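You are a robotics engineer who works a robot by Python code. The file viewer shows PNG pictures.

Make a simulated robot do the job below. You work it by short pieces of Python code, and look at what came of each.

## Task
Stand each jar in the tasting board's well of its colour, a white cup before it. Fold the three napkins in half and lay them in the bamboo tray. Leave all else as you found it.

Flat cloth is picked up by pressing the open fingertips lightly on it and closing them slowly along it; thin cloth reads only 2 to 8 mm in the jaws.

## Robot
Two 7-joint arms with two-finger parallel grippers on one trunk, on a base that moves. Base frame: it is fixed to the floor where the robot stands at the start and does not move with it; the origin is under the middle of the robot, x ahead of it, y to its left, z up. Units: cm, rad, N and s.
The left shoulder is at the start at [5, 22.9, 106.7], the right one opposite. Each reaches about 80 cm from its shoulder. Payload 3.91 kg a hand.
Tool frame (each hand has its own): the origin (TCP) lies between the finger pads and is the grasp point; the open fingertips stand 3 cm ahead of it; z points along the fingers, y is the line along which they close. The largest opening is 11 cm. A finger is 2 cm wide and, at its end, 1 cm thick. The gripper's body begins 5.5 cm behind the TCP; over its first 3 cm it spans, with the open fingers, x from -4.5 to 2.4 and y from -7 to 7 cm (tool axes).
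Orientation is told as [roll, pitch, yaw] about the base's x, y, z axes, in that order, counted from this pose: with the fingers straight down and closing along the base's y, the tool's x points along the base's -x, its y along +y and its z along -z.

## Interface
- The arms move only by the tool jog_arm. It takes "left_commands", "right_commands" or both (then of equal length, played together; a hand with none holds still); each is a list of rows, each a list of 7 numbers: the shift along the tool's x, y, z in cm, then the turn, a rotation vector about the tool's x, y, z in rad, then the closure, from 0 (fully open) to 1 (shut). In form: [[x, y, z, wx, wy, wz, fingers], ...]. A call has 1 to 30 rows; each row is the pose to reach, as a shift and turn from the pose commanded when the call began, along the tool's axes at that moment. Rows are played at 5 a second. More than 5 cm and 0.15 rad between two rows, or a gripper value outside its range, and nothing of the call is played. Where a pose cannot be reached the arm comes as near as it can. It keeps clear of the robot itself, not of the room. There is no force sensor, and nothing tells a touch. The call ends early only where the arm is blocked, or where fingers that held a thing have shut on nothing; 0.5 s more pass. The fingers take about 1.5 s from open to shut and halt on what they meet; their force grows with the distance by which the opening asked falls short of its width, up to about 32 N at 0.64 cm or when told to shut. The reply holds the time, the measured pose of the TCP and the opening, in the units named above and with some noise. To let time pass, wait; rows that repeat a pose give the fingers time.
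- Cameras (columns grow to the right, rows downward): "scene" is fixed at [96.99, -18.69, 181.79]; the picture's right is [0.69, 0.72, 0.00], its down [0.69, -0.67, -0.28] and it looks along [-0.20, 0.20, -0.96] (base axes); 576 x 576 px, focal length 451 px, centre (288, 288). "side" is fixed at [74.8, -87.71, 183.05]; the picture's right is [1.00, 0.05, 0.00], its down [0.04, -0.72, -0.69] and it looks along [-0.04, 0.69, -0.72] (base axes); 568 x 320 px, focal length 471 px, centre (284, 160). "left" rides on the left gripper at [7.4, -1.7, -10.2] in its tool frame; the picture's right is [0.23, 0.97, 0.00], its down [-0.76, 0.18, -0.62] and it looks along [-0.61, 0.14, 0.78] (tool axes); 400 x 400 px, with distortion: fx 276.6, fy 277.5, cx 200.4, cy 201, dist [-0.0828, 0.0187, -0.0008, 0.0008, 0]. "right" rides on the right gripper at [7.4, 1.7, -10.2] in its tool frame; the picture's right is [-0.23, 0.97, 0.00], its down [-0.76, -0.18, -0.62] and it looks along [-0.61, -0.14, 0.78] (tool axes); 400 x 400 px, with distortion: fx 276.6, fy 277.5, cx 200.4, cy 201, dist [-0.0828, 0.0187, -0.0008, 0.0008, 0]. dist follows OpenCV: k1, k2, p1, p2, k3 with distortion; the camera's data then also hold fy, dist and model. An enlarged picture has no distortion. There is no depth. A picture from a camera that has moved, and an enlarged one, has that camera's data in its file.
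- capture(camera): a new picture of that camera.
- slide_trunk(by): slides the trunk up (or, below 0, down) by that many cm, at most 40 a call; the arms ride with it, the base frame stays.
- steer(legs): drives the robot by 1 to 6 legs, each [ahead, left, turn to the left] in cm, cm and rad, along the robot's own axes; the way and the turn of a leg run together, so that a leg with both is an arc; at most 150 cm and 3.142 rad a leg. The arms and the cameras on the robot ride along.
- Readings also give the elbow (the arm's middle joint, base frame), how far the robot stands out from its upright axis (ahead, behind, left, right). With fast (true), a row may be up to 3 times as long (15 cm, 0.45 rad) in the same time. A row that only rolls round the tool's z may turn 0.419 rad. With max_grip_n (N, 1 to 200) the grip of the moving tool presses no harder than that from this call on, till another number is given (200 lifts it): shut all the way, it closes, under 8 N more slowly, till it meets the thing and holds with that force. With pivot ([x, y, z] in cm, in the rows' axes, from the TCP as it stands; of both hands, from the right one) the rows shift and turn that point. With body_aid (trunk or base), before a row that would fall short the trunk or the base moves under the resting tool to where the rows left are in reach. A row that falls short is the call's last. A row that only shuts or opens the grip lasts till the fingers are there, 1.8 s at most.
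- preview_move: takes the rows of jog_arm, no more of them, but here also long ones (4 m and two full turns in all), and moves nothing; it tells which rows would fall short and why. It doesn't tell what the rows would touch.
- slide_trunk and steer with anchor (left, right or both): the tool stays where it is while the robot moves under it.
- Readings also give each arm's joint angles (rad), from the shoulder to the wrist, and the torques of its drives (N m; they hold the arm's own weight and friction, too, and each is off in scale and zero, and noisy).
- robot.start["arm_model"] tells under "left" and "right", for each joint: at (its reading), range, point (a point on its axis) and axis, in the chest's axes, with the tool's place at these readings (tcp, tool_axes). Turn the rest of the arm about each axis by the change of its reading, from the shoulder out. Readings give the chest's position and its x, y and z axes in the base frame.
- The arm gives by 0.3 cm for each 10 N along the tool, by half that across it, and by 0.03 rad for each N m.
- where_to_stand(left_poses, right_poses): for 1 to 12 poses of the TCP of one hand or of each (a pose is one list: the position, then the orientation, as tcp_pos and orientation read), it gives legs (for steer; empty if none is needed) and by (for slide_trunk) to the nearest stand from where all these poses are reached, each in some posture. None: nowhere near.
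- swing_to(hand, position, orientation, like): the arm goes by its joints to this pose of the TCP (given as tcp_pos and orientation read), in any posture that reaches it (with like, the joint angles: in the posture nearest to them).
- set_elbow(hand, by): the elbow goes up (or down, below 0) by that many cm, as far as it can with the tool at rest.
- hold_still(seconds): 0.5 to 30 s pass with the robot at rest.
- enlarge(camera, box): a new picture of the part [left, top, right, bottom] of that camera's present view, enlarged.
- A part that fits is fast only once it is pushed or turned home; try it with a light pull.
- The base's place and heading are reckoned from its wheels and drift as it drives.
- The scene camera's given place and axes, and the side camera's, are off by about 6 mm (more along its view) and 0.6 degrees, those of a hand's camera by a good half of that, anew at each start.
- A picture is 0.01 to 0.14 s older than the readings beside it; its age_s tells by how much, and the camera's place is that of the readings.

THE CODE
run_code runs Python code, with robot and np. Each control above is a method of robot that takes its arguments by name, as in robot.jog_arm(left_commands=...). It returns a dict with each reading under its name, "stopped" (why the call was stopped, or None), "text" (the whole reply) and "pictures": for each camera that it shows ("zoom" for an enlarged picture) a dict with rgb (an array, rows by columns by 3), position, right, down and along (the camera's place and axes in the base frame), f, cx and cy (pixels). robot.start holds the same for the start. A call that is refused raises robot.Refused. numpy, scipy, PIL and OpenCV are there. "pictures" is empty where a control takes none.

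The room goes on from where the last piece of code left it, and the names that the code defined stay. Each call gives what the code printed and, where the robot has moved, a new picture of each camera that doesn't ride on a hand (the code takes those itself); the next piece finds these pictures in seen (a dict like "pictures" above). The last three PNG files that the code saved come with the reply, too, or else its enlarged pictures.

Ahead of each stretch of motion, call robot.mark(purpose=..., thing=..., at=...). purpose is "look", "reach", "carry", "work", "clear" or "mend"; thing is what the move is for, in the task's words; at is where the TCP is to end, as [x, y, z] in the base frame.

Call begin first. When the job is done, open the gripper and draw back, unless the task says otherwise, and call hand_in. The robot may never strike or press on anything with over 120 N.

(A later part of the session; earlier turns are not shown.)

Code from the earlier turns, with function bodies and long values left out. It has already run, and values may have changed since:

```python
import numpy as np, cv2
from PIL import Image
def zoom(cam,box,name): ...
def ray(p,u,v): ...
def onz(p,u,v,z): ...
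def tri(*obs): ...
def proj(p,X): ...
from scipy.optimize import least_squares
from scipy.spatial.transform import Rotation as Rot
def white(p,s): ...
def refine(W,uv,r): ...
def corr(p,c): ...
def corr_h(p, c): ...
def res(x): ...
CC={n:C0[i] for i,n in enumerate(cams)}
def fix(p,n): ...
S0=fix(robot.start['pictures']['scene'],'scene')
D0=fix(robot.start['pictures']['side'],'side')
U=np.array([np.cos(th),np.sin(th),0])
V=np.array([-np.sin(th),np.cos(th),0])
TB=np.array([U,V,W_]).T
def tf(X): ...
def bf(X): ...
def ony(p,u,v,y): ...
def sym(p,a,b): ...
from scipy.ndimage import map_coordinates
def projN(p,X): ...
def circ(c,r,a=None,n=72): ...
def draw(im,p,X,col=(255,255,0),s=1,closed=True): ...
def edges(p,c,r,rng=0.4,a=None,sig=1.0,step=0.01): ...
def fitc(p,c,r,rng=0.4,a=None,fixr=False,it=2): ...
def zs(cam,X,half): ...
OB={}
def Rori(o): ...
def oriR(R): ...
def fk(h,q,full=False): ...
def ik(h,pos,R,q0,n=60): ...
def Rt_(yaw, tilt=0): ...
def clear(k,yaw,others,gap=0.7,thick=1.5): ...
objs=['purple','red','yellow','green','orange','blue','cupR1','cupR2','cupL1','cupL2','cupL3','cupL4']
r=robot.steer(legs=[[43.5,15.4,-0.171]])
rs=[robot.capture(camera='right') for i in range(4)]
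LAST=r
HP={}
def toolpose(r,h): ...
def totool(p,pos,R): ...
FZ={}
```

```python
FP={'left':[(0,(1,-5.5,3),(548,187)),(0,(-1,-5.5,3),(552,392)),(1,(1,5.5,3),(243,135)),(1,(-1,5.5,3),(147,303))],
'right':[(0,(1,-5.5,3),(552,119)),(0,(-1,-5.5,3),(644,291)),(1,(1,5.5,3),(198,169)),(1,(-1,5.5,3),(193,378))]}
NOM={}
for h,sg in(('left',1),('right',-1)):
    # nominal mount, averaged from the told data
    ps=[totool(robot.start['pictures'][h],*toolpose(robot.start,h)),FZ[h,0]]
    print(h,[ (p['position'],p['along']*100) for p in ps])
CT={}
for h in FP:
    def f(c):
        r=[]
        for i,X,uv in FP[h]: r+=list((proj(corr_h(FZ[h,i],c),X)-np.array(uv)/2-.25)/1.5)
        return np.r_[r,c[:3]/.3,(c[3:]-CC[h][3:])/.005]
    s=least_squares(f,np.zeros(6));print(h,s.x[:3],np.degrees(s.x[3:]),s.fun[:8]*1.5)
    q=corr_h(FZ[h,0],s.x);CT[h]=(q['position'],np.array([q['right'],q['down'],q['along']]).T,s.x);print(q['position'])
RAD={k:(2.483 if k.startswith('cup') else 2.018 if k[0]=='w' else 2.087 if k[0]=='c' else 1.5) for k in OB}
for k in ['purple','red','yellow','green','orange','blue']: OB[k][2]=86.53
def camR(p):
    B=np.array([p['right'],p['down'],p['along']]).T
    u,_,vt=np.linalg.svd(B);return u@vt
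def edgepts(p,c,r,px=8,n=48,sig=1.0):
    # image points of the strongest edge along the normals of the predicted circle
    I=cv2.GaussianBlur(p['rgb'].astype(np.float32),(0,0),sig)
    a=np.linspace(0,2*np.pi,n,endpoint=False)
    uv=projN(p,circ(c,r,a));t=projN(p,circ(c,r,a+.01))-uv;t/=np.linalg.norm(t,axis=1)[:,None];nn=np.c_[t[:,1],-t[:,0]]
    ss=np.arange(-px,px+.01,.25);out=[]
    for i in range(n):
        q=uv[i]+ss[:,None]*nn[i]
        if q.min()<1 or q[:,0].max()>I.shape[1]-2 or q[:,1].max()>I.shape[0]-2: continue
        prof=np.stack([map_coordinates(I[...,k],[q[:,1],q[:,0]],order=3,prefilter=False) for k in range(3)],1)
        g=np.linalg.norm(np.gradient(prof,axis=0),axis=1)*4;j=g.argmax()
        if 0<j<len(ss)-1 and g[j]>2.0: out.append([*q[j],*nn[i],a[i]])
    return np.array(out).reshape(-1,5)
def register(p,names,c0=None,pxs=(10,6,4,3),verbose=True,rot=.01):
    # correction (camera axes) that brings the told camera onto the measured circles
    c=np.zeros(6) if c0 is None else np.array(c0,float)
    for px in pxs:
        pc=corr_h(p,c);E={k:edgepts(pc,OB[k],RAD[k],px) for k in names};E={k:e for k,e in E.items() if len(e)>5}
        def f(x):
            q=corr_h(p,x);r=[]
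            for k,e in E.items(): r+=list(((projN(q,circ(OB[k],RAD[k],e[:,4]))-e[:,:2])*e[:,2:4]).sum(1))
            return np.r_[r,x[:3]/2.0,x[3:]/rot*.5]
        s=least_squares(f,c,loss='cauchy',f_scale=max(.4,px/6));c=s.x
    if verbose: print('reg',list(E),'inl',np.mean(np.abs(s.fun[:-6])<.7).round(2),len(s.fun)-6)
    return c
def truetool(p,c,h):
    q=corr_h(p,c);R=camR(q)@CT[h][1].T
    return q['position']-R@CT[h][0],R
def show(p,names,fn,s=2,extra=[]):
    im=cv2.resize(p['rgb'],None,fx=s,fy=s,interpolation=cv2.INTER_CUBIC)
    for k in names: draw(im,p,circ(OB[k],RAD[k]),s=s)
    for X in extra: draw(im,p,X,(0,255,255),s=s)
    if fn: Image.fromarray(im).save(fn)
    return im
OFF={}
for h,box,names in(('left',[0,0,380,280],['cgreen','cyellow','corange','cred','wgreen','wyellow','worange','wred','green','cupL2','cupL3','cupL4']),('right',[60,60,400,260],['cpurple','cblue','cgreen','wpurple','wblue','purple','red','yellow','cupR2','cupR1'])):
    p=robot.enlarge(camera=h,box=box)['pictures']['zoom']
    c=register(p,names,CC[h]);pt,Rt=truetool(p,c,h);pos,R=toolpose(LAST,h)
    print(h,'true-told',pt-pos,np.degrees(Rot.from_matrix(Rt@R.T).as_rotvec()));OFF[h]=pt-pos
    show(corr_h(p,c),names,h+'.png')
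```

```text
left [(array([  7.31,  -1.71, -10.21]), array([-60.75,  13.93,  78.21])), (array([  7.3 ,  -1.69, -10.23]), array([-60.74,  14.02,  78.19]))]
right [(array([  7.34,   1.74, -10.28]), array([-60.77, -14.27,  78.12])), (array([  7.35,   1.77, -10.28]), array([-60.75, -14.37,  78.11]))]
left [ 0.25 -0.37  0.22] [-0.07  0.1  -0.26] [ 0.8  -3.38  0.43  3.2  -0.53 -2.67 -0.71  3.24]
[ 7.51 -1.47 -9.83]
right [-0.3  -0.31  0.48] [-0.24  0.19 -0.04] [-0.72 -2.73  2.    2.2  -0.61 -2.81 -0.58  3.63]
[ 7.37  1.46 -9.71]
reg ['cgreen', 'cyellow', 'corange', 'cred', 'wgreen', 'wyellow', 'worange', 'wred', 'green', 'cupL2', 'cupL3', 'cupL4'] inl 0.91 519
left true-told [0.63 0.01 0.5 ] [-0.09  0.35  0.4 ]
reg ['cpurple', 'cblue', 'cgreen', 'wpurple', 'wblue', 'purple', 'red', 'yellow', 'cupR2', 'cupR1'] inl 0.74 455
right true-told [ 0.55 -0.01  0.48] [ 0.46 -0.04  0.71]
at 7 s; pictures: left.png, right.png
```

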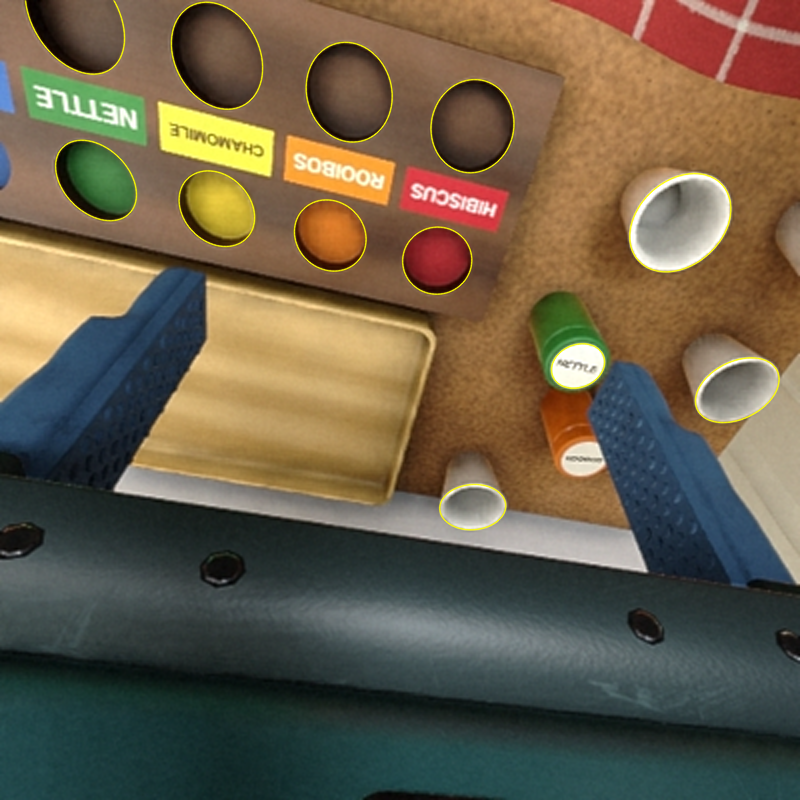

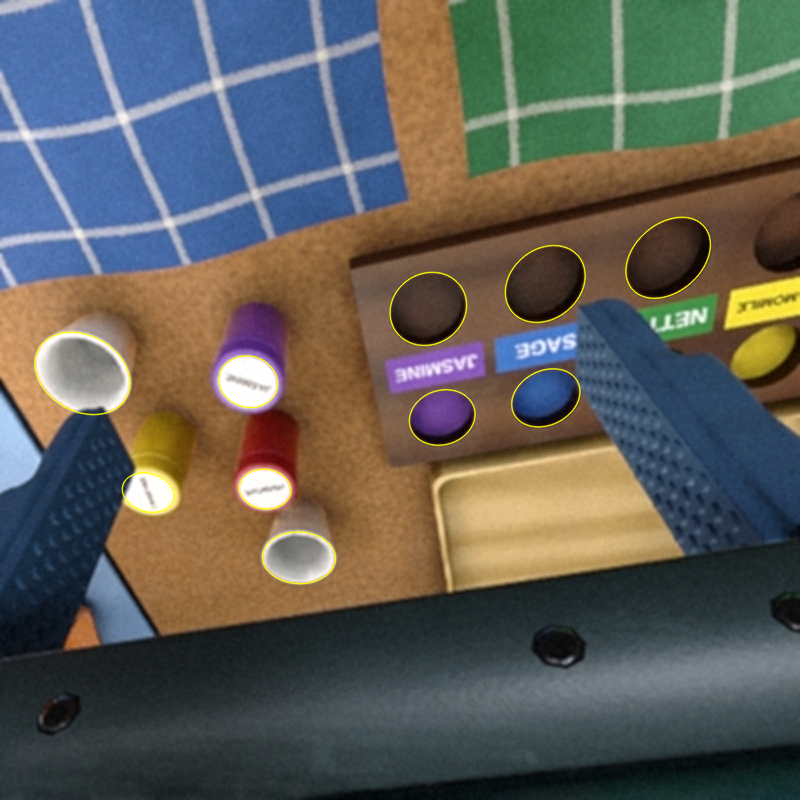

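```python
from scipy.spatial.transform import Slerp
from scipy.interpolate import BSpline
print('wall thing',tf(tri((S0,541,342),(D0,461,68))[0]))
JARS=['purple','red','yellow','green','orange','blue'];CUPS=['cupR1','cupR2','cupL1','cupL2','cupL3','cupL4']
WELLS=[k for k in OB if k not in JARS+CUPS]
for k in CUPS: OB[k][2]=84.83
for k in WELLS: OB[k][2]=82.31
HT={k:(6.04 if k in JARS else 4.34) for k in JARS+CUPS}
GRIP={'left':0.,'right':0.};HELD={'left':None,'right':None};CR={h:CC[h].copy() for h in CC}
def RB(yaw,tilt=0): return TB@Rt_(yaw,tilt)
def cur(h):
    p,R=toolpose(LAST,h);return p+OFF[h],R
def clo(w): return float(np.clip(1-w/11.,0,1))
def mark(purpose,thing,at): robot.mark(purpose=purpose,thing=thing,at=[round(float(x),1) for x in at])
def curve(pts,rad=4.):
    # polyline with rounded corners, densely sampled
    pts=[np.array(p,float) for p in pts];pts=[p for i,p in enumerate(pts) if i==0 or np.linalg.norm(p-pts[i-1])>1e-3]
    if len(pts)==1: pts.append(pts[0]+1e-4)
    out=[pts[0]]
    for i in range(1,len(pts)-1):
        a,b,c=pts[i-1:i+2];la=np.linalg.norm(a-b);lc=np.linalg.norm(c-b)
        ra=min(rad,la*(.5 if i>1 else .6));rc=min(rad,lc*(.5 if i<len(pts)-2 else .6))
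        p0=b+(a-b)/la*ra;p2=b+(c-b)/lc*rc
        for t in np.linspace(0,1,12): out.append((1-t)**2*p0+2*t*(1-t)*b+t*t*p2)
    out.append(pts[-1]);out=np.array(out)
    s=np.r_[0,np.cumsum(np.linalg.norm(np.diff(out,axis=0),axis=1))]
    return out,s
def prof(n,ramp=3):
    w=np.minimum(1,np.minimum((np.arange(n)+.7)/ramp,(n-np.arange(n)-.5)/ramp));return np.cumsum(w)/w.sum()
def traj(h,pts,R1=None,g1=None,v=3.6,rw=(0,1),gw=(0,1),n=None,rad=4.,start=None,ramp=3):
    p0,Ra=cur(h) if start is None else start[:2];g0=GRIP[h] if start is None else start[2]
    R1=Ra if R1 is None else R1;g1=g0 if g1 is None else g1
    out,s=curve([p0]+list(pts),rad);rv=Rot.from_matrix(R1@Ra.T).as_rotvec()
    for m in ([n] if n else range(2,61)):
        f=prof(m,ramp);P_=np.stack([np.interp(f*s[-1],s,out[:,k]) for k in range(3)],1)
        tt=(np.arange(m)+1)/m
        fr=np.clip((tt-rw[0])/(rw[1]-rw[0]),0,1);fr=.5*fr+.5*fr*fr*(3-2*fr)
        fg=np.clip((tt-gw[0])/(gw[1]-gw[0]),0,1)
        if np.diff(np.r_[0,f]).max()*s[-1]<=v and np.diff(np.r_[0,fr]).max()*np.linalg.norm(rv)<=.135: break
    return [(P_[i],Rot.from_rotvec(rv*fr[i]).as_matrix()@Ra,g0+(g1-g0)*fg[i]) for i in range(m)]
def rows(h,tr):
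    p0,Ra=cur(h)
    return [[*map(float,Ra.T@(p-p0)),*map(float,Rot.from_matrix(Ra.T@R).as_rotvec()),float(g)] for p,R,g in tr]
def status(hs=('left','right')):
    for h in hs:
        p,R=cur(h);print(h,'tcp',tf(p),'ori',np.degrees(oriR(TB.T@R)).round(1),'w',LAST[h+'_width'],'q',np.array(LAST[h+'_joint angles']))
def play(left=None,right=None,preview=False,quiet=False,**kw):
    global LAST
    trs={h:t for h,t in(('left',left),('right',right)) if t is not None};n=max(len(t) for t in trs.values())
    a={h+'_commands':rows(h,t+[t[-1]]*(n-len(t))) for h,t in trs.items()}
    if preview: print(robot.preview_move(**a)['text']);return
    r=robot.jog_arm(**a,**kw);LAST=r
    for h,t in trs.items(): GRIP[h]=t[-1][2]
    if r['stopped']: print('STOPPED',r['stopped'])
    if not quiet: print('t',r['time'],'rows',n);status(list(trs))
    return r
def grip(h,g,**kw):
    global LAST
    r=robot.jog_arm(**{h+'_commands':[[0,0,0,0,0,0,float(g)]]},**kw);LAST=r;GRIP[h]=g
    print('grip',h,r[h+'_width'],r['stopped']);return r
def visible(cam,X,skip,h):
    t=np.linspace(.01,.97,160)[:,None,None];Pp=X[None]+t*(cam-X)[None];bad=np.zeros(Pp.shape[:2],bool)
    for k in JARS+CUPS:
        if k==skip: continue
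        dz=OB[k][2]-Pp[...,2];r=1.87 if k in JARS else 2.49-dz*.17
        bad|=(dz>-.1)&(dz<HT[k]+.1)&(np.linalg.norm(Pp[...,:2]-OB[k][:2],axis=-1)<r+.25)
    for hh in('left','right'):
        p,R=cur(hh);Q=(Pp-p)@R;w=LAST[hh+'_width']/2;ay=np.abs(Q[...,1]);x=Q[...,0];z=Q[...,2]
        bad|=(np.abs(x)<1.2)&(ay>w-.2)&(ay<w+np.where(z>.5,1.2,2.4))&(z>-6)&(z<3.2)
        bad|=(x<2.5)&(x>-4.6)&(ay<7.5)&(z<-5.2)&(z>-25)
    return ~bad.any(0)
AA=np.linspace(0,2*np.pi,48,endpoint=False)
def shots(h,names):
    p=robot.capture(camera=h)['pictures'][h];pc=corr_h(p,np.zeros(6));out={}
    # first guess of the true camera from the tool's estimated pose
    pt,R=cur(h);Bc=R@CT[h][1];g=dict(p);g['position']=pt+R@CT[h][0];g['right'],g['down'],g['along']=Bc.T
    B=camR(p);c0=np.r_[B.T@(g['position']-p['position']),B.T@Rot.from_matrix(Bc@B.T).as_rotvec()]
    for k in names:
        X=circ(OB[k],RAD[k],AA)
        if ((X-g['position'])@g['along']).min()<3: continue
        d=(X-g['position']);ang=np.degrees(np.arccos((d@g['along'])/np.linalg.norm(d,axis=1)))
        uv=projN(g,X);ok=visible(g['position'],X,k,h)&(uv.min(1)>4)&(uv.max(1)<396)&(ang<50)
        if ok.sum()<14: continue
        lo=uv[ok].min(0)-14;hi=uv[ok].max(0)+14;m=(lo+hi)/2;s=min(max((hi-lo).max()/2,45),199)
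        m=np.clip(m,s,400-s);box=[int(m[0]-s),int(m[1]-s),int(m[0]+s),int(m[1]+s)]
        out[k]=robot.enlarge(camera=h,box=box)['pictures']['zoom']
    return p,c0,out
def epts(z,c,k,h,cm,cen=None,nrm=None):
    q=corr_h(z,c);cen=OB[k] if cen is None else cen
    dist=np.linalg.norm(cen-q['position']);px=max(2.5,cm*z['f']/dist)
    e=edgepts(q,cen,RAD[k],px,sig=1.2)
    if len(e)==0: return e,dist
    return e[visible(q['position'],circ(cen,RAD[k],e[:,4]),k,h)],dist
def locate(h,names,rot=.006,fn=None,cms=(.45,.25,.12,.07),held=None):
    p,c,zs_=shots(h,list(names)+([held] if held else []));c0=c.copy();pr=CT[h][2].copy();pr[3:]=CR[h][3:]
    for cm in cms:
        E={k:epts(z,c,k,h,cm) for k,z in zs_.items() if k!=held};E={k:e for k,e in E.items() if len(e[0])>8}
        def f(x):
            r=[]
            for k,(e,dist) in E.items():
                z=zs_[k];r+=list(((projN(corr_h(z,x),circ(OB[k],RAD[k],e[:,4]))-e[:,:2])*e[:,2:4]).sum(1)*dist/z['f']/.02)
            return np.r_[r,(x[:3]-c0[:3])/1.0*3,(x[3:]-pr[3:])/rot*3]
        s=least_squares(f,c,loss='cauchy',f_scale=max(1,cm/.08));c=s.x
    inl=np.mean(np.abs(s.fun[:-6])<1.5)
    pt,Rt=truetool(p,c,h);pos,R=toolpose(LAST,h);old=OFF[h].copy();OFF[h]=pt-pos
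    print('locate',h,{k:len(e[0]) for k,e in E.items()},'inl',round(inl,2),'off',OFF[h],'change',OFF[h]-old,'rot',np.degrees(Rot.from_matrix(Rt@R.T).as_rotvec()))
    if held:
        z=zs_[held];cen=OB[held]+OFF[h]-old;q=corr_h(z,c)
        for cm in cms:
            e,dist=epts(z,c,held,h,cm*.7,cen)
            f=lambda x:((projN(q,circ(x,RAD[held],e[:,4]))-e[:,:2])*e[:,2:4]).sum(1)*dist/z['f']/.02
            s=least_squares(f,cen,loss='cauchy',f_scale=max(1,cm/.08));cen=s.x
        OB[held]=cen;HELD[h]=(held,R.T@(cen-pt));print(' held',held,len(e),'inl',np.mean(np.abs(s.fun)<1.5).round(2),'in tool',HELD[h][1],'at',tf(cen))
    im=show(corr_h(p,c),list(zs_),None,2)
    if held: im=np.hstack([im,show(corr_h(zs_[held],c),[held],None,2)])
    Image.fromarray(im).save(fn or h+'.png')
    return inl
UP=np.array([0,0,1.])
def gpose(k,yaw,tilt=0,deep=None):
    # TCP for a grasp: the pad point 'a' ahead of the TCP meets the axis 'd' under the top
    R=RB(yaw,tilt)
    a,d=(1.7,1.4) if k in JARS else (1.2,0.15)
    return OB[k]-d*UP-a*R[:,2],R
for h,k,yaw,tilt,dst,y2 in[('right','purple',-15,0,'wpurple',-15),('right','red',-45,15,'wred',15),('right','yellow',-10,0,'wyellow',0),('left','blue',-45,0,'wblue',-45),('left','cupL4',0,25,'cgreen',-55),('right','cupR2',-20,0,'cpurple',-55)]:
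    p,R=gpose(k,yaw,tilt);p2=p-OB[k]+OB[dst]+UP*(HT[k]-1.2);R2=RB(y2,tilt)
    tr=[(p+6*UP,R,.5),(p,R,.5),(p+8*UP,R,.5),(p2+8*UP,R2,.5),(p2,R2,.5)]
    print(k,end=': ');play(**{h:tr},preview=True)
```

```text
wall thing [111.41  37.53 110.71]
purple: every row is in reach
red: right hand would fall short: row 4, 5 (row 4: the arm would meet the other arm; short by 13.3 cm and 0.332 rad; the last pose is in reach with the trunk moved by 10.0 cm; with body_aid the robot looks for a place from which the rows are in reach)
yellow: every row is in reach
blue: every row is in reach
cupL4: every row is in reach
cupR2: every row is in reach
at 7 s; pictures: scene, side
```

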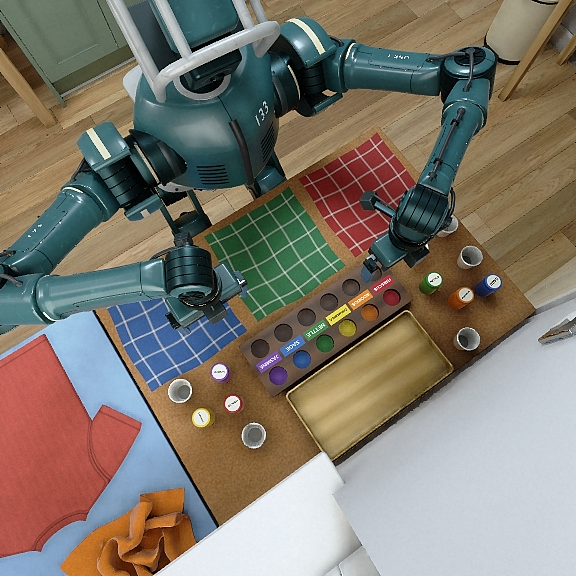

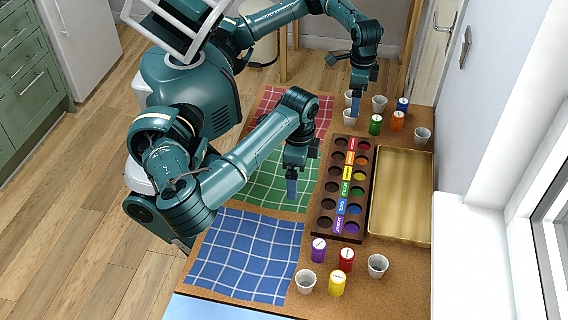

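```python
GP={}
def hover(h,k,yaw,tilt=0,up=4.5,via=[],n=None,**kw):
    p,R=gpose(k,yaw,tilt);GP[h]=(k,yaw,tilt)
    return traj(h,list(via)+[p+up*UP],R,clo(5.3 if k in JARS else 6.5),n=n,**kw)
tl=hover('left','blue',-45,0,5.0,via=[gpose('blue',-45)[0]+10*UP-2*V-1*U]);tr=hover('right','purple',-15,0,n=len(tl))
mark('reach','purple jar',gpose('purple',-15)[0])
play(left=tl,right=tr)
locate('right',JARS+CUPS+WELLS);locate('left',JARS+CUPS+WELLS);status()
```

```text
t 9.7 rows 11
left tcp [100.16  51.81  91.82] ori [  0.1   0.1 -45.2] w 5.33 q [ 1.68  0.61 -1.68  0.86  1.67 -1.6  -0.55]
right tcp [82.68 -8.64 91.34] ori [  0.    0.  -15.1] w 5.33 q [ 1.96  1.   -1.96  1.9  -1.39  1.46 -2.02]
locate right {'purple': 15, 'red': 32, 'cupR1': 39, 'wpurple': 48, 'cpurple': 48} inl 0.96 off [0.72 0.38 0.66] change [0.17 0.38 0.19] rot [0.26 0.05 0.57]
locate left {'blue': 48, 'cupL3': 28} inl 1.0 off [0.41 0.03 0.54] change [-0.22  0.03  0.04] rot [-0.39  0.37  0.77]
left tcp [99.94 51.8  91.86] ori [  0.1   0.1 -45.2] w 5.33 q [ 1.68  0.61 -1.68  0.86  1.67 -1.6  -0.55]
right tcp [82.78 -8.23 91.52] ori [  0.    0.  -15.1] w 5.33 q [ 1.96  1.   -1.96  1.9  -1.39  1.46 -2.02]
at 10 s; pictures: scene, side, right.png, left.png
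```

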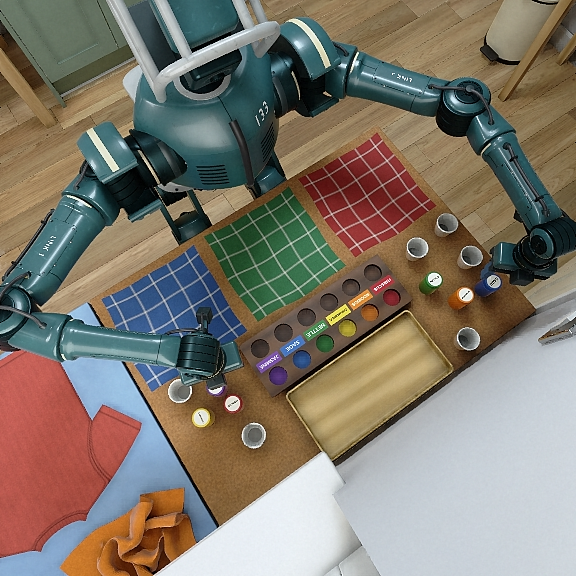

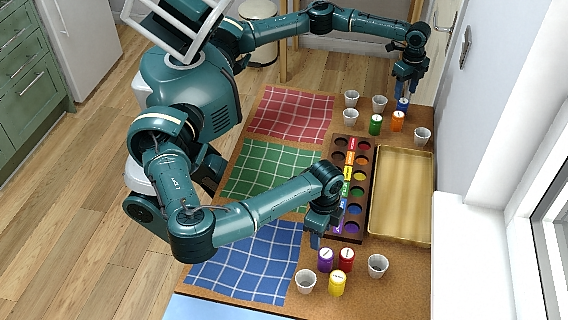

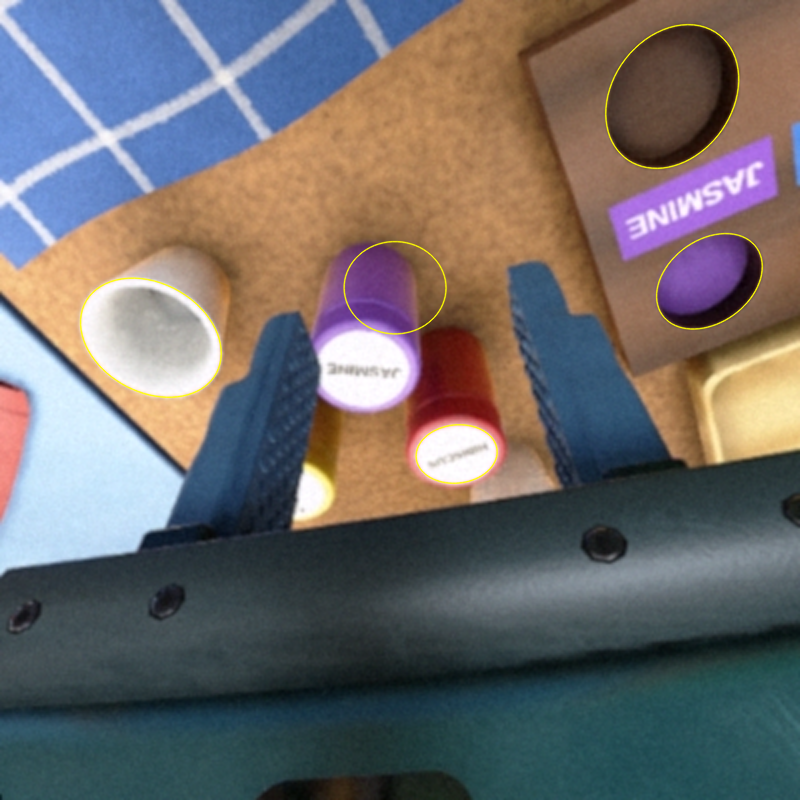

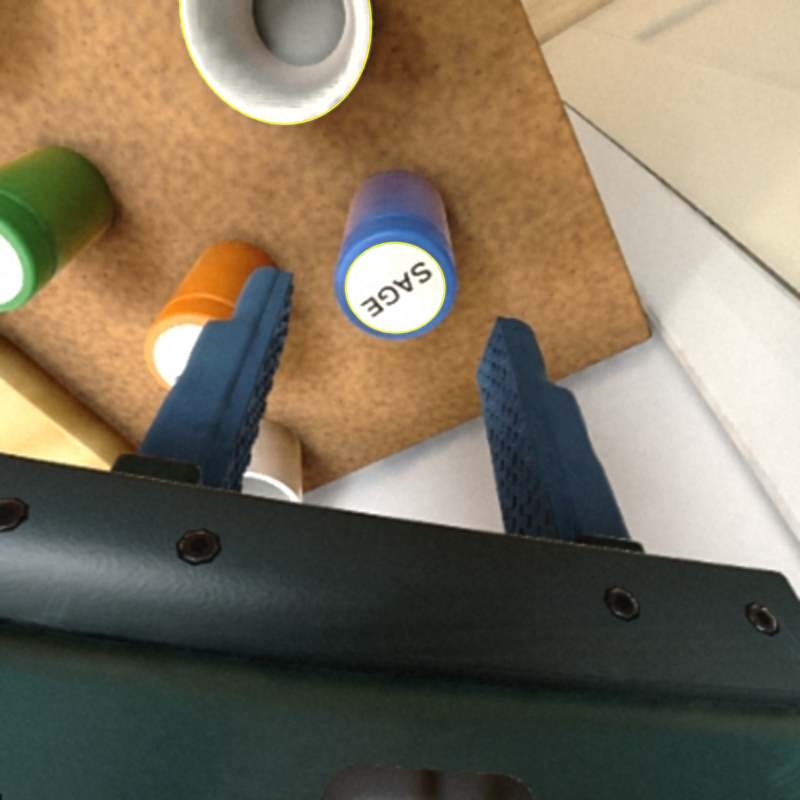

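```python
def handcam(h,p=None):
    if p is None: p=robot.capture(camera=h)['pictures'][h]
    pt,R=cur(h);Bc=Rot.from_rotvec(RO[h]).as_matrix()@R@CT[h][1];g=dict(p);g['position']=pt+R@CT[h][0];g['right'],g['down'],g['along']=Bc.T
    return g
RO={'right':np.radians([.26,.05,.57]),'left':np.radians([-.39,.37,.77])}
g=handcam('right');X=onz(g,183,185,86.53);print(tf(X))
z=zs('side',X,27);c,rr,q=fitc(z,X,1.5,0.4,fixr=True);print(tf(c),rr,q,'moved',tf(c)-tf(OB['purple']))
OB['purple']=c
show(z,['purple','red','yellow','cupR1'],'a.png')
def recheck(names,cam='scene'):
    for k in names:
        z=zs(cam,OB[k],48 if cam=='scene' else 27)
        try:
            c,rr,q=fitc(z,OB[k],RAD[k],0.2,fixr=True);print(k,cam,(tf(c)-tf(OB[k]))[:2],round(q,2))
        except Exception as e: print(k,'fail')
recheck(['red','yellow','green','orange','cupR2','cupL1','cupL2','cupL3','cupL4','wpurple','wred']);recheck(['cupR1','blue'],'side')
locate('right',JARS+CUPS+WELLS)
OT={k:tf(v) for k,v in OB.items()}
ys=range(-90,46,15);print(list(ys))
for k in ('purple','red','yellow'): print(k.ljust(7),np.array([clear(k,y,objs,gap=.7,thick=1.2) for y in ys]).round(1))
print(OT['purple'],np.linalg.norm(OB['purple']-OB['red']),np.linalg.norm(OB['purple']-OB['yellow']))
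```

```text
[ 84.81 -10.69  86.53]
[ 84.79 -10.91  86.53] 1.5 1.0 moved [ 2.07 -2.29  0.  ]
red scene [0. 0.] 1.0
yellow scene [0.   0.01] 1.0
green scene [ 0.   -0.01] 1.0
orange scene [-0.   -0.01] 1.0
cupR2 scene [ 0. -0.] 1.0
cupL1 scene [-0.    0.01] 0.97
cupL2 scene [-0.    0.01] 1.0
cupL3 scene [-0.    0.01] 0.99
cupL4 scene [0.   0.01] 1.0
wpurple scene [ 0. -0.] 1.0
wred scene [ 0. -0.] 1.0
cupR1 side [ 0.01 -0.03] 1.0
blue side [ 0.06 -0.05] 0.96
locate right {'purple': 37, 'red': 40, 'cupR1': 40, 'wpurple': 48, 'cpurple': 48} inl 1.0 off [0.73 0.38 0.66] change [0.01 0.   0.  ] rot [0.25 0.09 0.56]
[-90, -75, -60, -45, -30, -15, 0, 15, 30, 45]
purple  [-0.7 -0.6 -0.7 -0.1  0.8  1.2  1.4  1.   1.1  1. ]
red     [-0.7 -0.6 -0.7 -0.1  0.8  1.2  1.1  1.3  1.9  1.4]
yellow  [1.  1.  1.  1.5 1.1 1.2 1.1 1.  1.1 1. ]
[ 84.79 -10.91  86.53] 5.061877791368368 6.709229868820166
at 10 s; pictures: a.png, right.png
```

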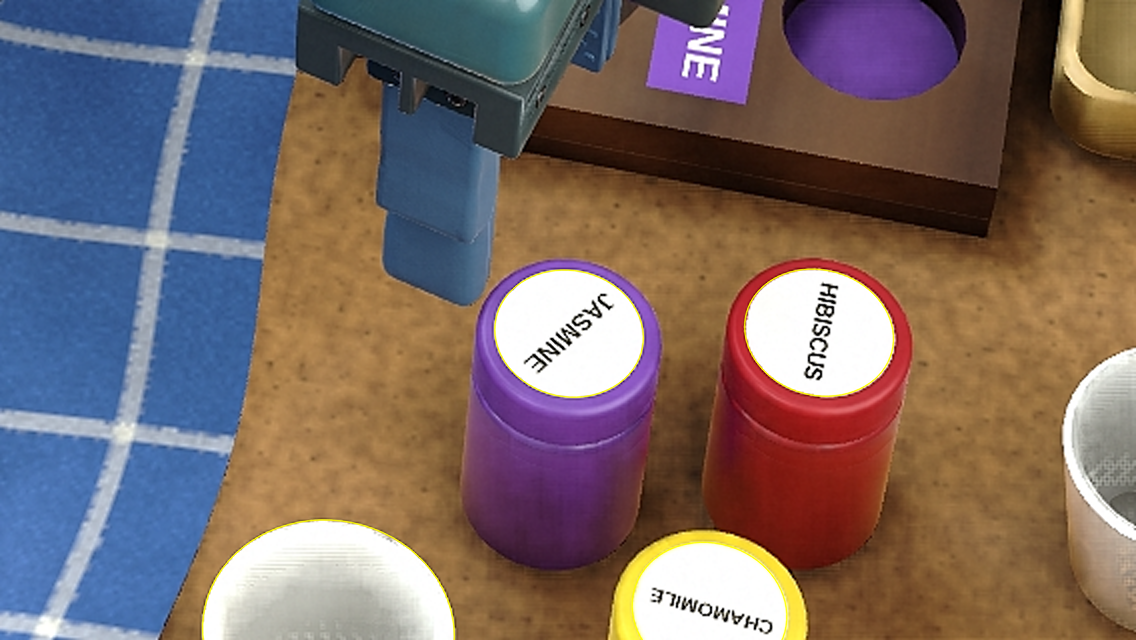

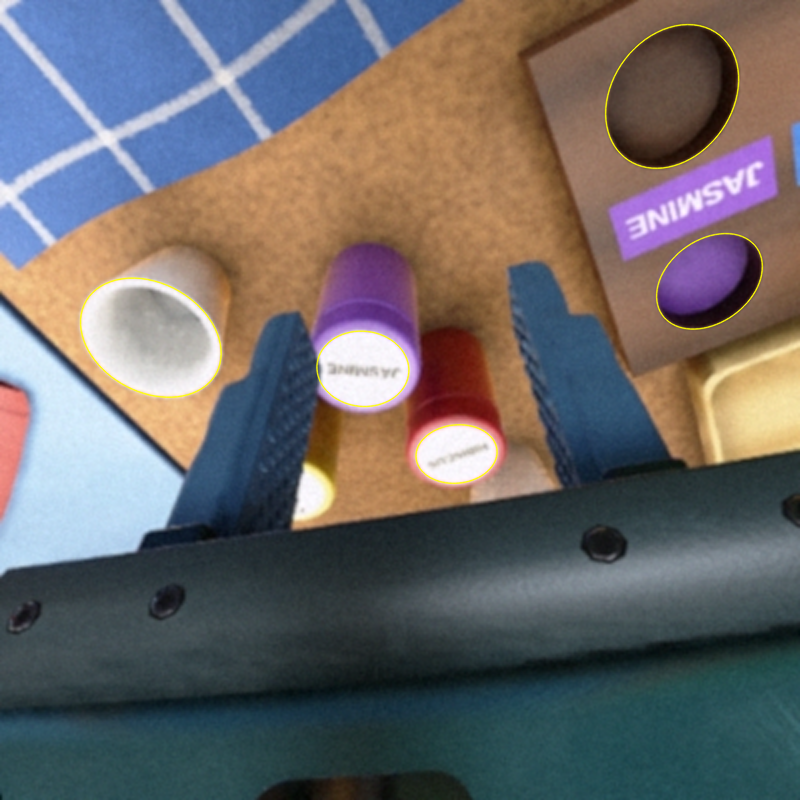

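```python
NAME={k:k+' jar' for k in JARS};NAME.update({k:'white cup' for k in CUPS})
def take(h,force=None):
    k,yaw,tilt=GP[h];p,R=gpose(k,yaw,tilt);p0,_=cur(h)
    mark('reach',NAME[k],p)
    lat=np.linalg.norm((p-p0)[:2])
    via=[np.r_[p[:2],max(p[2]+3.9,p0[2]-1)]] if lat>.6 else [np.r_[p[:2],p0[2]-1.5]]
    play(**{h:traj(h,via+[p],R,v=1.8,rad=1.0,ramp=2)})
    grip(h,1.0,max_grip_n=force or (12 if k in JARS else 8))
    p,R=cur(h);HELD[h]=(k,R.T@(OB[k]-p));print(HELD[h])
take('right')
locate('right',['red','cupR1','cpurple','wpurple'],held='purple')
```

```text
t 11.2 rows 6
right tcp [ 84.87 -10.86  86.83] ori [ -0.1   0.  -15. ] w 5.33 q [ 1.85  1.01 -1.98  1.8  -1.46  1.37 -2.12]
grip right 3.74 None
('purple', array([ 0.07, -0.05,  0.31]))
locate right {'cupR1': 48} inl 1.0 off [0.8 0.4 0.7] change [0.07 0.02 0.03] rot [0.08 0.05 0.24]
 held purple 48 inl 1.0 in tool [ 0.08 -0.03  0.4 ] at [ 84.86 -10.85  86.48]
at 13 s; pictures: scene, side, right.png
```

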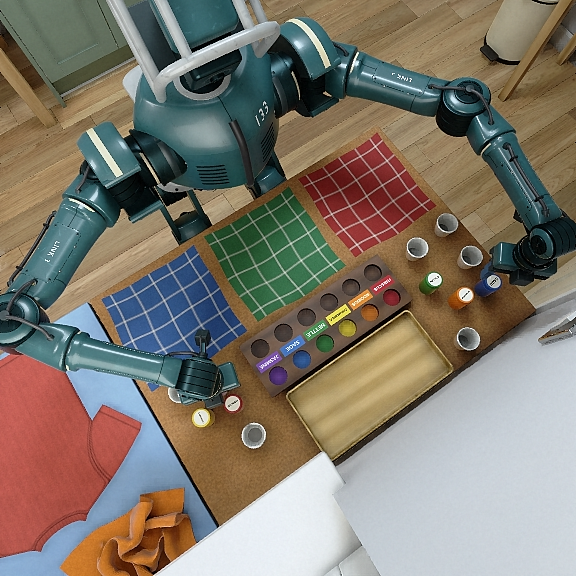

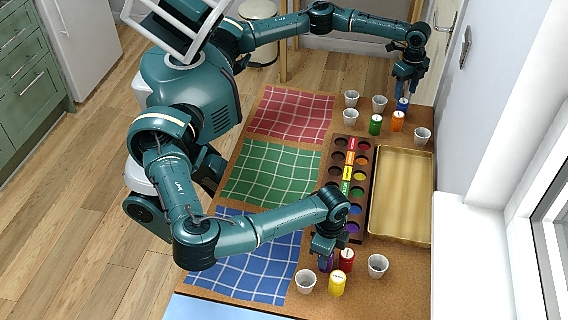

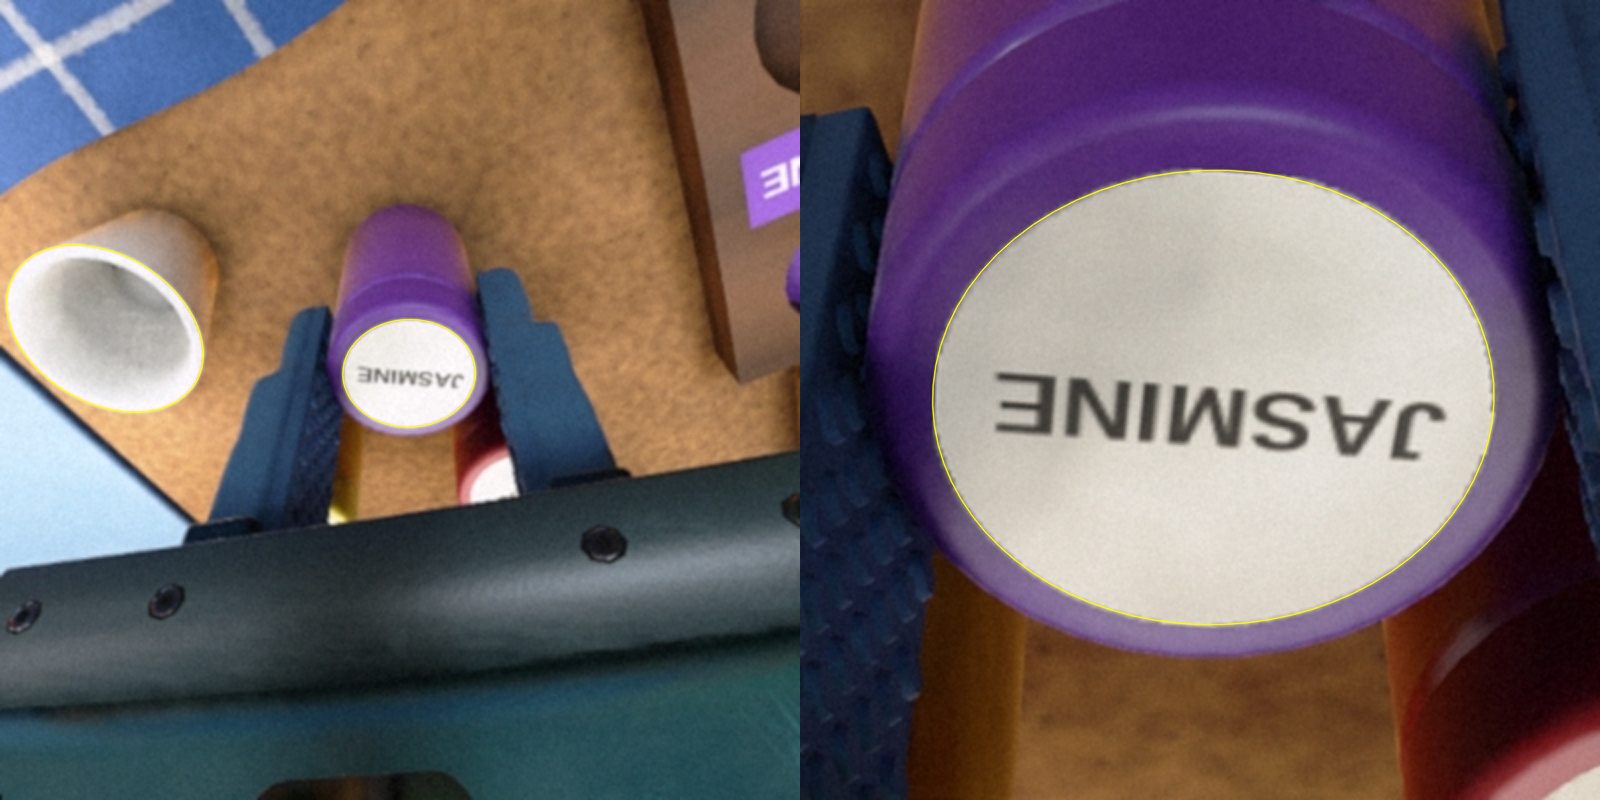

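```python
DST={}
def carry(h,well,yaw,tilt=None,zc=88.6,gap=1.5,via=[],v=4.0):
    k,d=HELD[h];tilt=GP[h][2] if tilt is None else tilt;R=RB(yaw,tilt);p0,Ra=cur(h);DST[h]=well
    top=OB[well]+UP*(gap+HT[k]);p=top-R@d
    zt=zc+HT[k]-(R@d)[2]
    mark('carry',NAME[k],p-UP*(gap+1.2))
    pts=[np.r_[p0[:2],zt+1.2]]+[np.r_[x[:2],zt+1.2] for x in via]+[np.r_[p[:2],zt+1.2],p]
    tr=traj(h,pts,R,v=v,rw=(.2,.85),rad=3.)
    play(**{h:tr});p,R=cur(h);OB[k]=p+R@d
def fixed(): 
    hk=[x[0] for x in HELD.values() if x];return [k for k in JARS+CUPS+WELLS if k not in hk and k not in FULL]
FULL=set()
carry('right','wpurple',-15,zc=87.0)
locate('right',fixed(),held='purple');print(tf(OB['purple'])-tf(OB['wpurple']))
```

```text
t 15.7 rows 9
right tcp [89.94  1.22 90.26] ori [  0.1  -0.1 -15.2] w 3.74 q [ 1.85  0.62 -1.92  1.58 -1.34  1.39 -1.97]
locate right {'red': 48, 'wpurple': 19, 'wblue': 48, 'wgreen': 23, 'cpurple': 31} inl 1.0 off [0.6  0.35 0.71] change [-0.21 -0.05  0.01] rot [0.34 0.08 0.56]
 held purple 48 inl 1.0 in tool [ 0.07 -0.02  0.41] at [89.67  1.13 89.86]
[-0.24 -0.09  7.55]
at 16 s; pictures: scene, side, right.png
```

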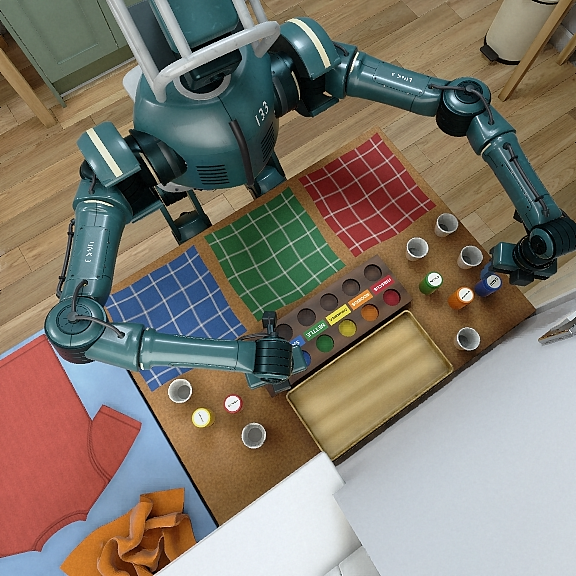

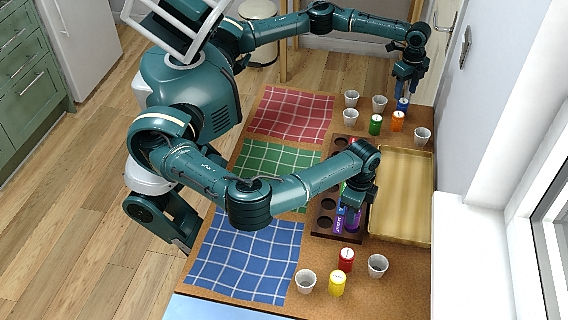

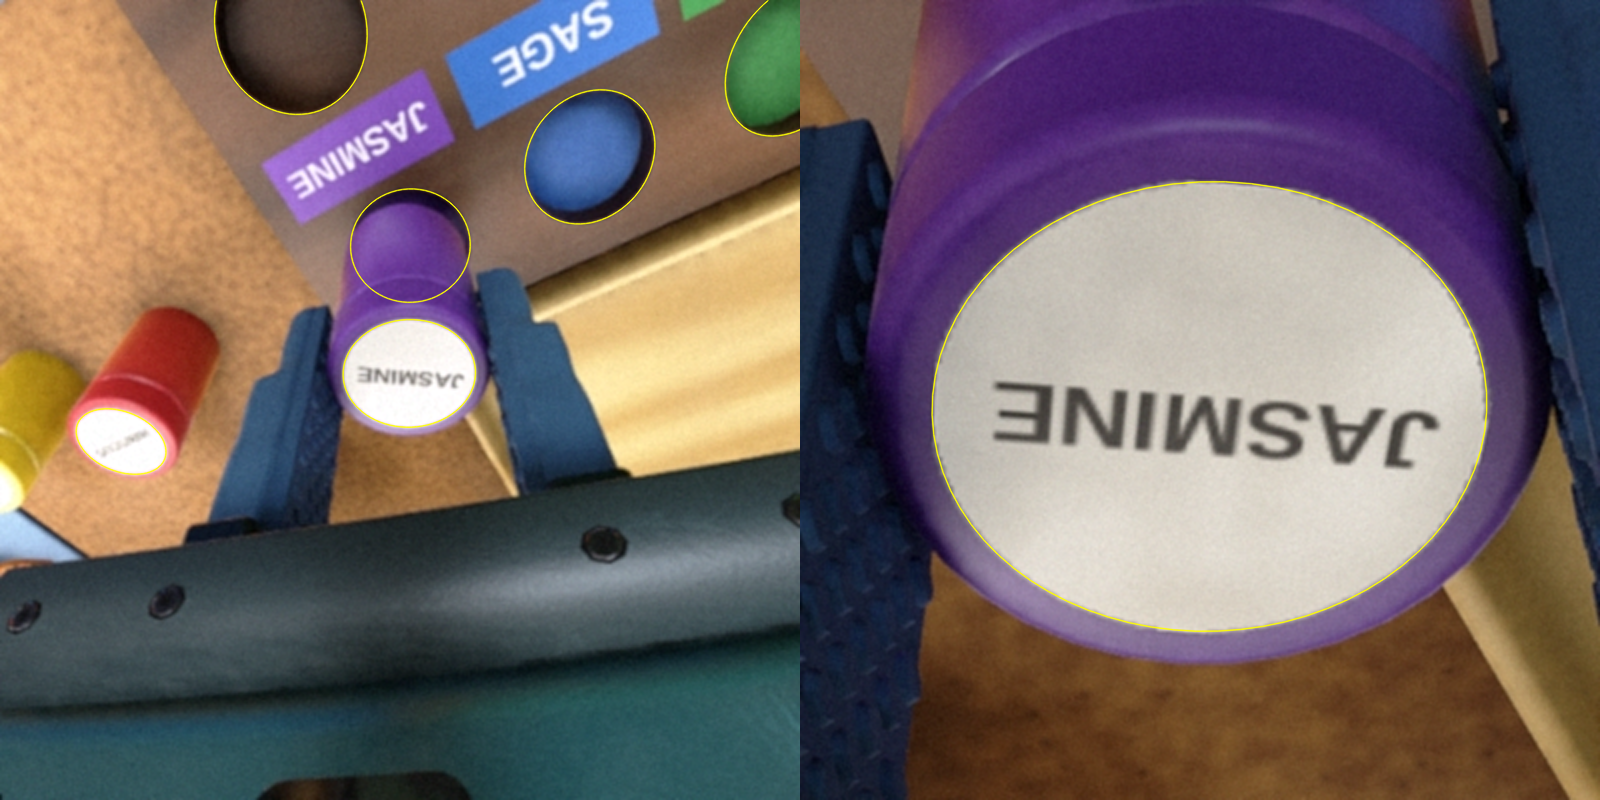

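```python
def lower(h,extra=0.0):
    k,d=HELD[h];well=DST[h];p0,R=cur(h)
    top=OB[well]+UP*(HT[k]-1.2+0.03-extra);p=top-R@d
    mark('carry',NAME[k],p)
    dz=p0[2]-p[2]
    tr=[(np.r_[p[:2],p0[2]-dz*f],R,GRIP[h]) for f in(.12,.3,.5,.72,.9,1.)]
    play(**{h:tr});p,R=cur(h);OB[k]=p+R@d;FULL.add(well)
    d0=d.copy();locate(h,fixed(),held=k);print('seat',tf(OB[k])-tf(OB[well])-UP*(HT[k]-1.2),'slip',HELD[h][1]-d0)
lower('right')
```

```text
t 17.2 rows 6
right tcp [89.97  1.2  87.66] ori [  0.1  -0.2 -15.1] w 3.74 q [ 1.8   0.61 -1.93  1.57 -1.38  1.35 -1.97]
locate right {'red': 48, 'wblue': 48, 'cpurple': 29} inl 1.0 off [0.63 0.36 0.74] change [0.03 0.01 0.03] rot [0.4  0.07 0.5 ]
 held purple 48 inl 1.0 in tool [ 0.07 -0.02  0.41] at [89.93  1.22 87.29]
seat [0.01 0.   0.14] slip [ 0. -0. -0.]
at 17 s; pictures: scene, side, right.png
```

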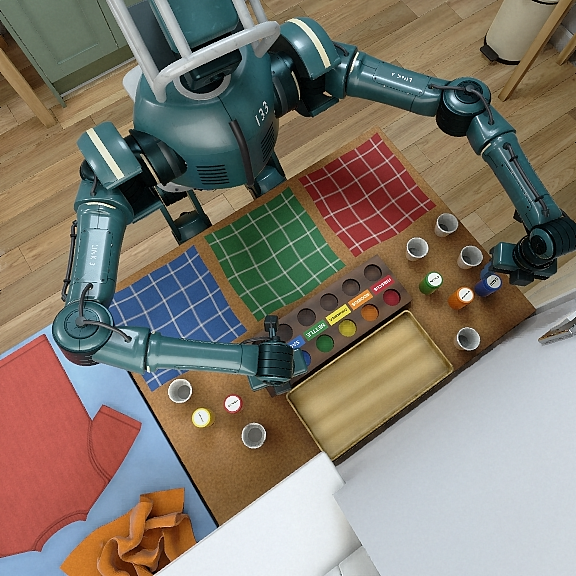

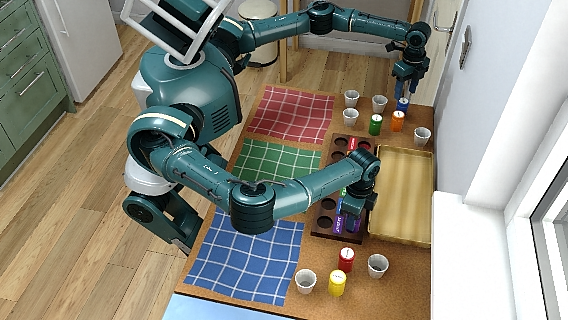

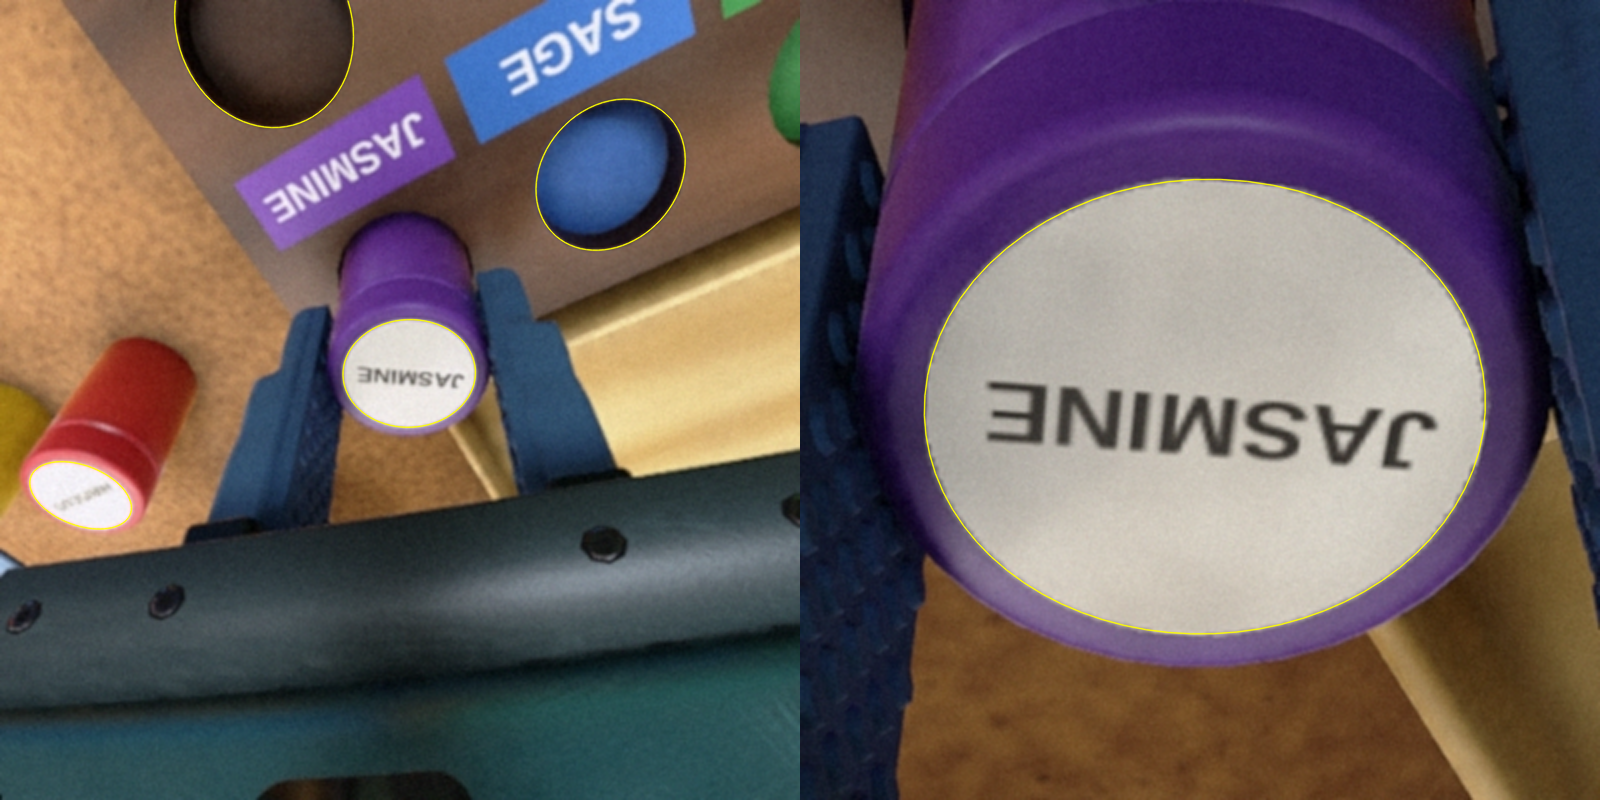

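```python
def release(h):
    k,d=HELD[h];mark('clear',NAME[k],cur(h)[0])
    grip(h,clo(4.9 if k in JARS else 6.0));HELD[h]=None
    OB[k][2]=OB[DST[h]][2]-1.2+HT[k];PLACED[k]=DST[h]
PLACED={}
def search(p,k,span=5.,vis=None):
    I=cv2.GaussianBlur(p['rgb'].min(2).astype(np.float32),(0,0),.7);g=np.arange(-span,span+.01,.12)
    dd=np.array([(a,b,0) for a in g for b in g]);a=np.linspace(0,2*np.pi,32,endpoint=False)
    def val(r):
        X=(dd[:,None]+circ(OB[k],r,a)[None]).reshape(-1,3);uv=projN(p,X)
        return map_coordinates(I,[uv[:,1],uv[:,0]],order=1,mode='constant',cval=np.nan).reshape(len(dd),-1)
    sc=np.nan_to_num(np.clip(val(RAD[k]-.1)-val(RAD[k]+.12),-20,40)).mean(1);i=sc.argmax();j=np.linalg.norm(dd,axis=1)<.5
    return dd[i],sc[i],sc[j].max()
def aim(h):
    k=GP[h][0];d,s,s0=search(handcam(h),k,span=3.6);print('search',k,tf(d),round(s,1),round(s0,1))
    if np.linalg.norm(d)>.7:
        print('!!! target not where measured');show(handcam(h),[k],h+'.png');return False
    locate(h,fixed());p,R=gpose(*GP[h]);print('to go',tf(p-cur(h)[0]));return True
def onto(h,k,yaw,tilt=0,rise=5.,up=4.5,via=[],other=None,v=4.0):
    p0,_=cur(h);p,R=gpose(k,yaw,tilt);mark('reach',NAME[k],p);zt=max(p0[2]+rise+1,p[2]+up+1.5,93.)
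    tr=hover(h,k,yaw,tilt,up,via=[np.r_[p0[:2],zt]]+[np.r_[x[:2],zt] for x in via]+[np.r_[p[:2],zt]],rw=(.25,.9),gw=(.35,.8),rad=2.5,v=v)
    play(**{h:tr},**(other or {}))
release('right');onto('right','yellow',-15);ok=aim('right')
recheck(['purple'])
```

```text
grip right 4.96 None
t 19.9 rows 9
right tcp [ 88.51 -16.58  91.4 ] ori [ -0.2   0.1 -14.8] w 5.25 q [ 1.92  1.01 -1.97  1.57 -1.39  1.48 -2.36]
search yellow [-0.1  -0.14  0.  ] 40.0 40.0
locate right {'red': 48, 'yellow': 48, 'cupR1': 31, 'cupR2': 20} inl 1.0 off [0.78 0.49 0.73] change [ 0.16  0.13 -0.02] rot [ 0.33 -0.21  0.64]
to go [-0.19 -0.1  -4.56]
purple scene [-0.04  0.02] 1.0
at 20 s; pictures: scene, side, right.png
```

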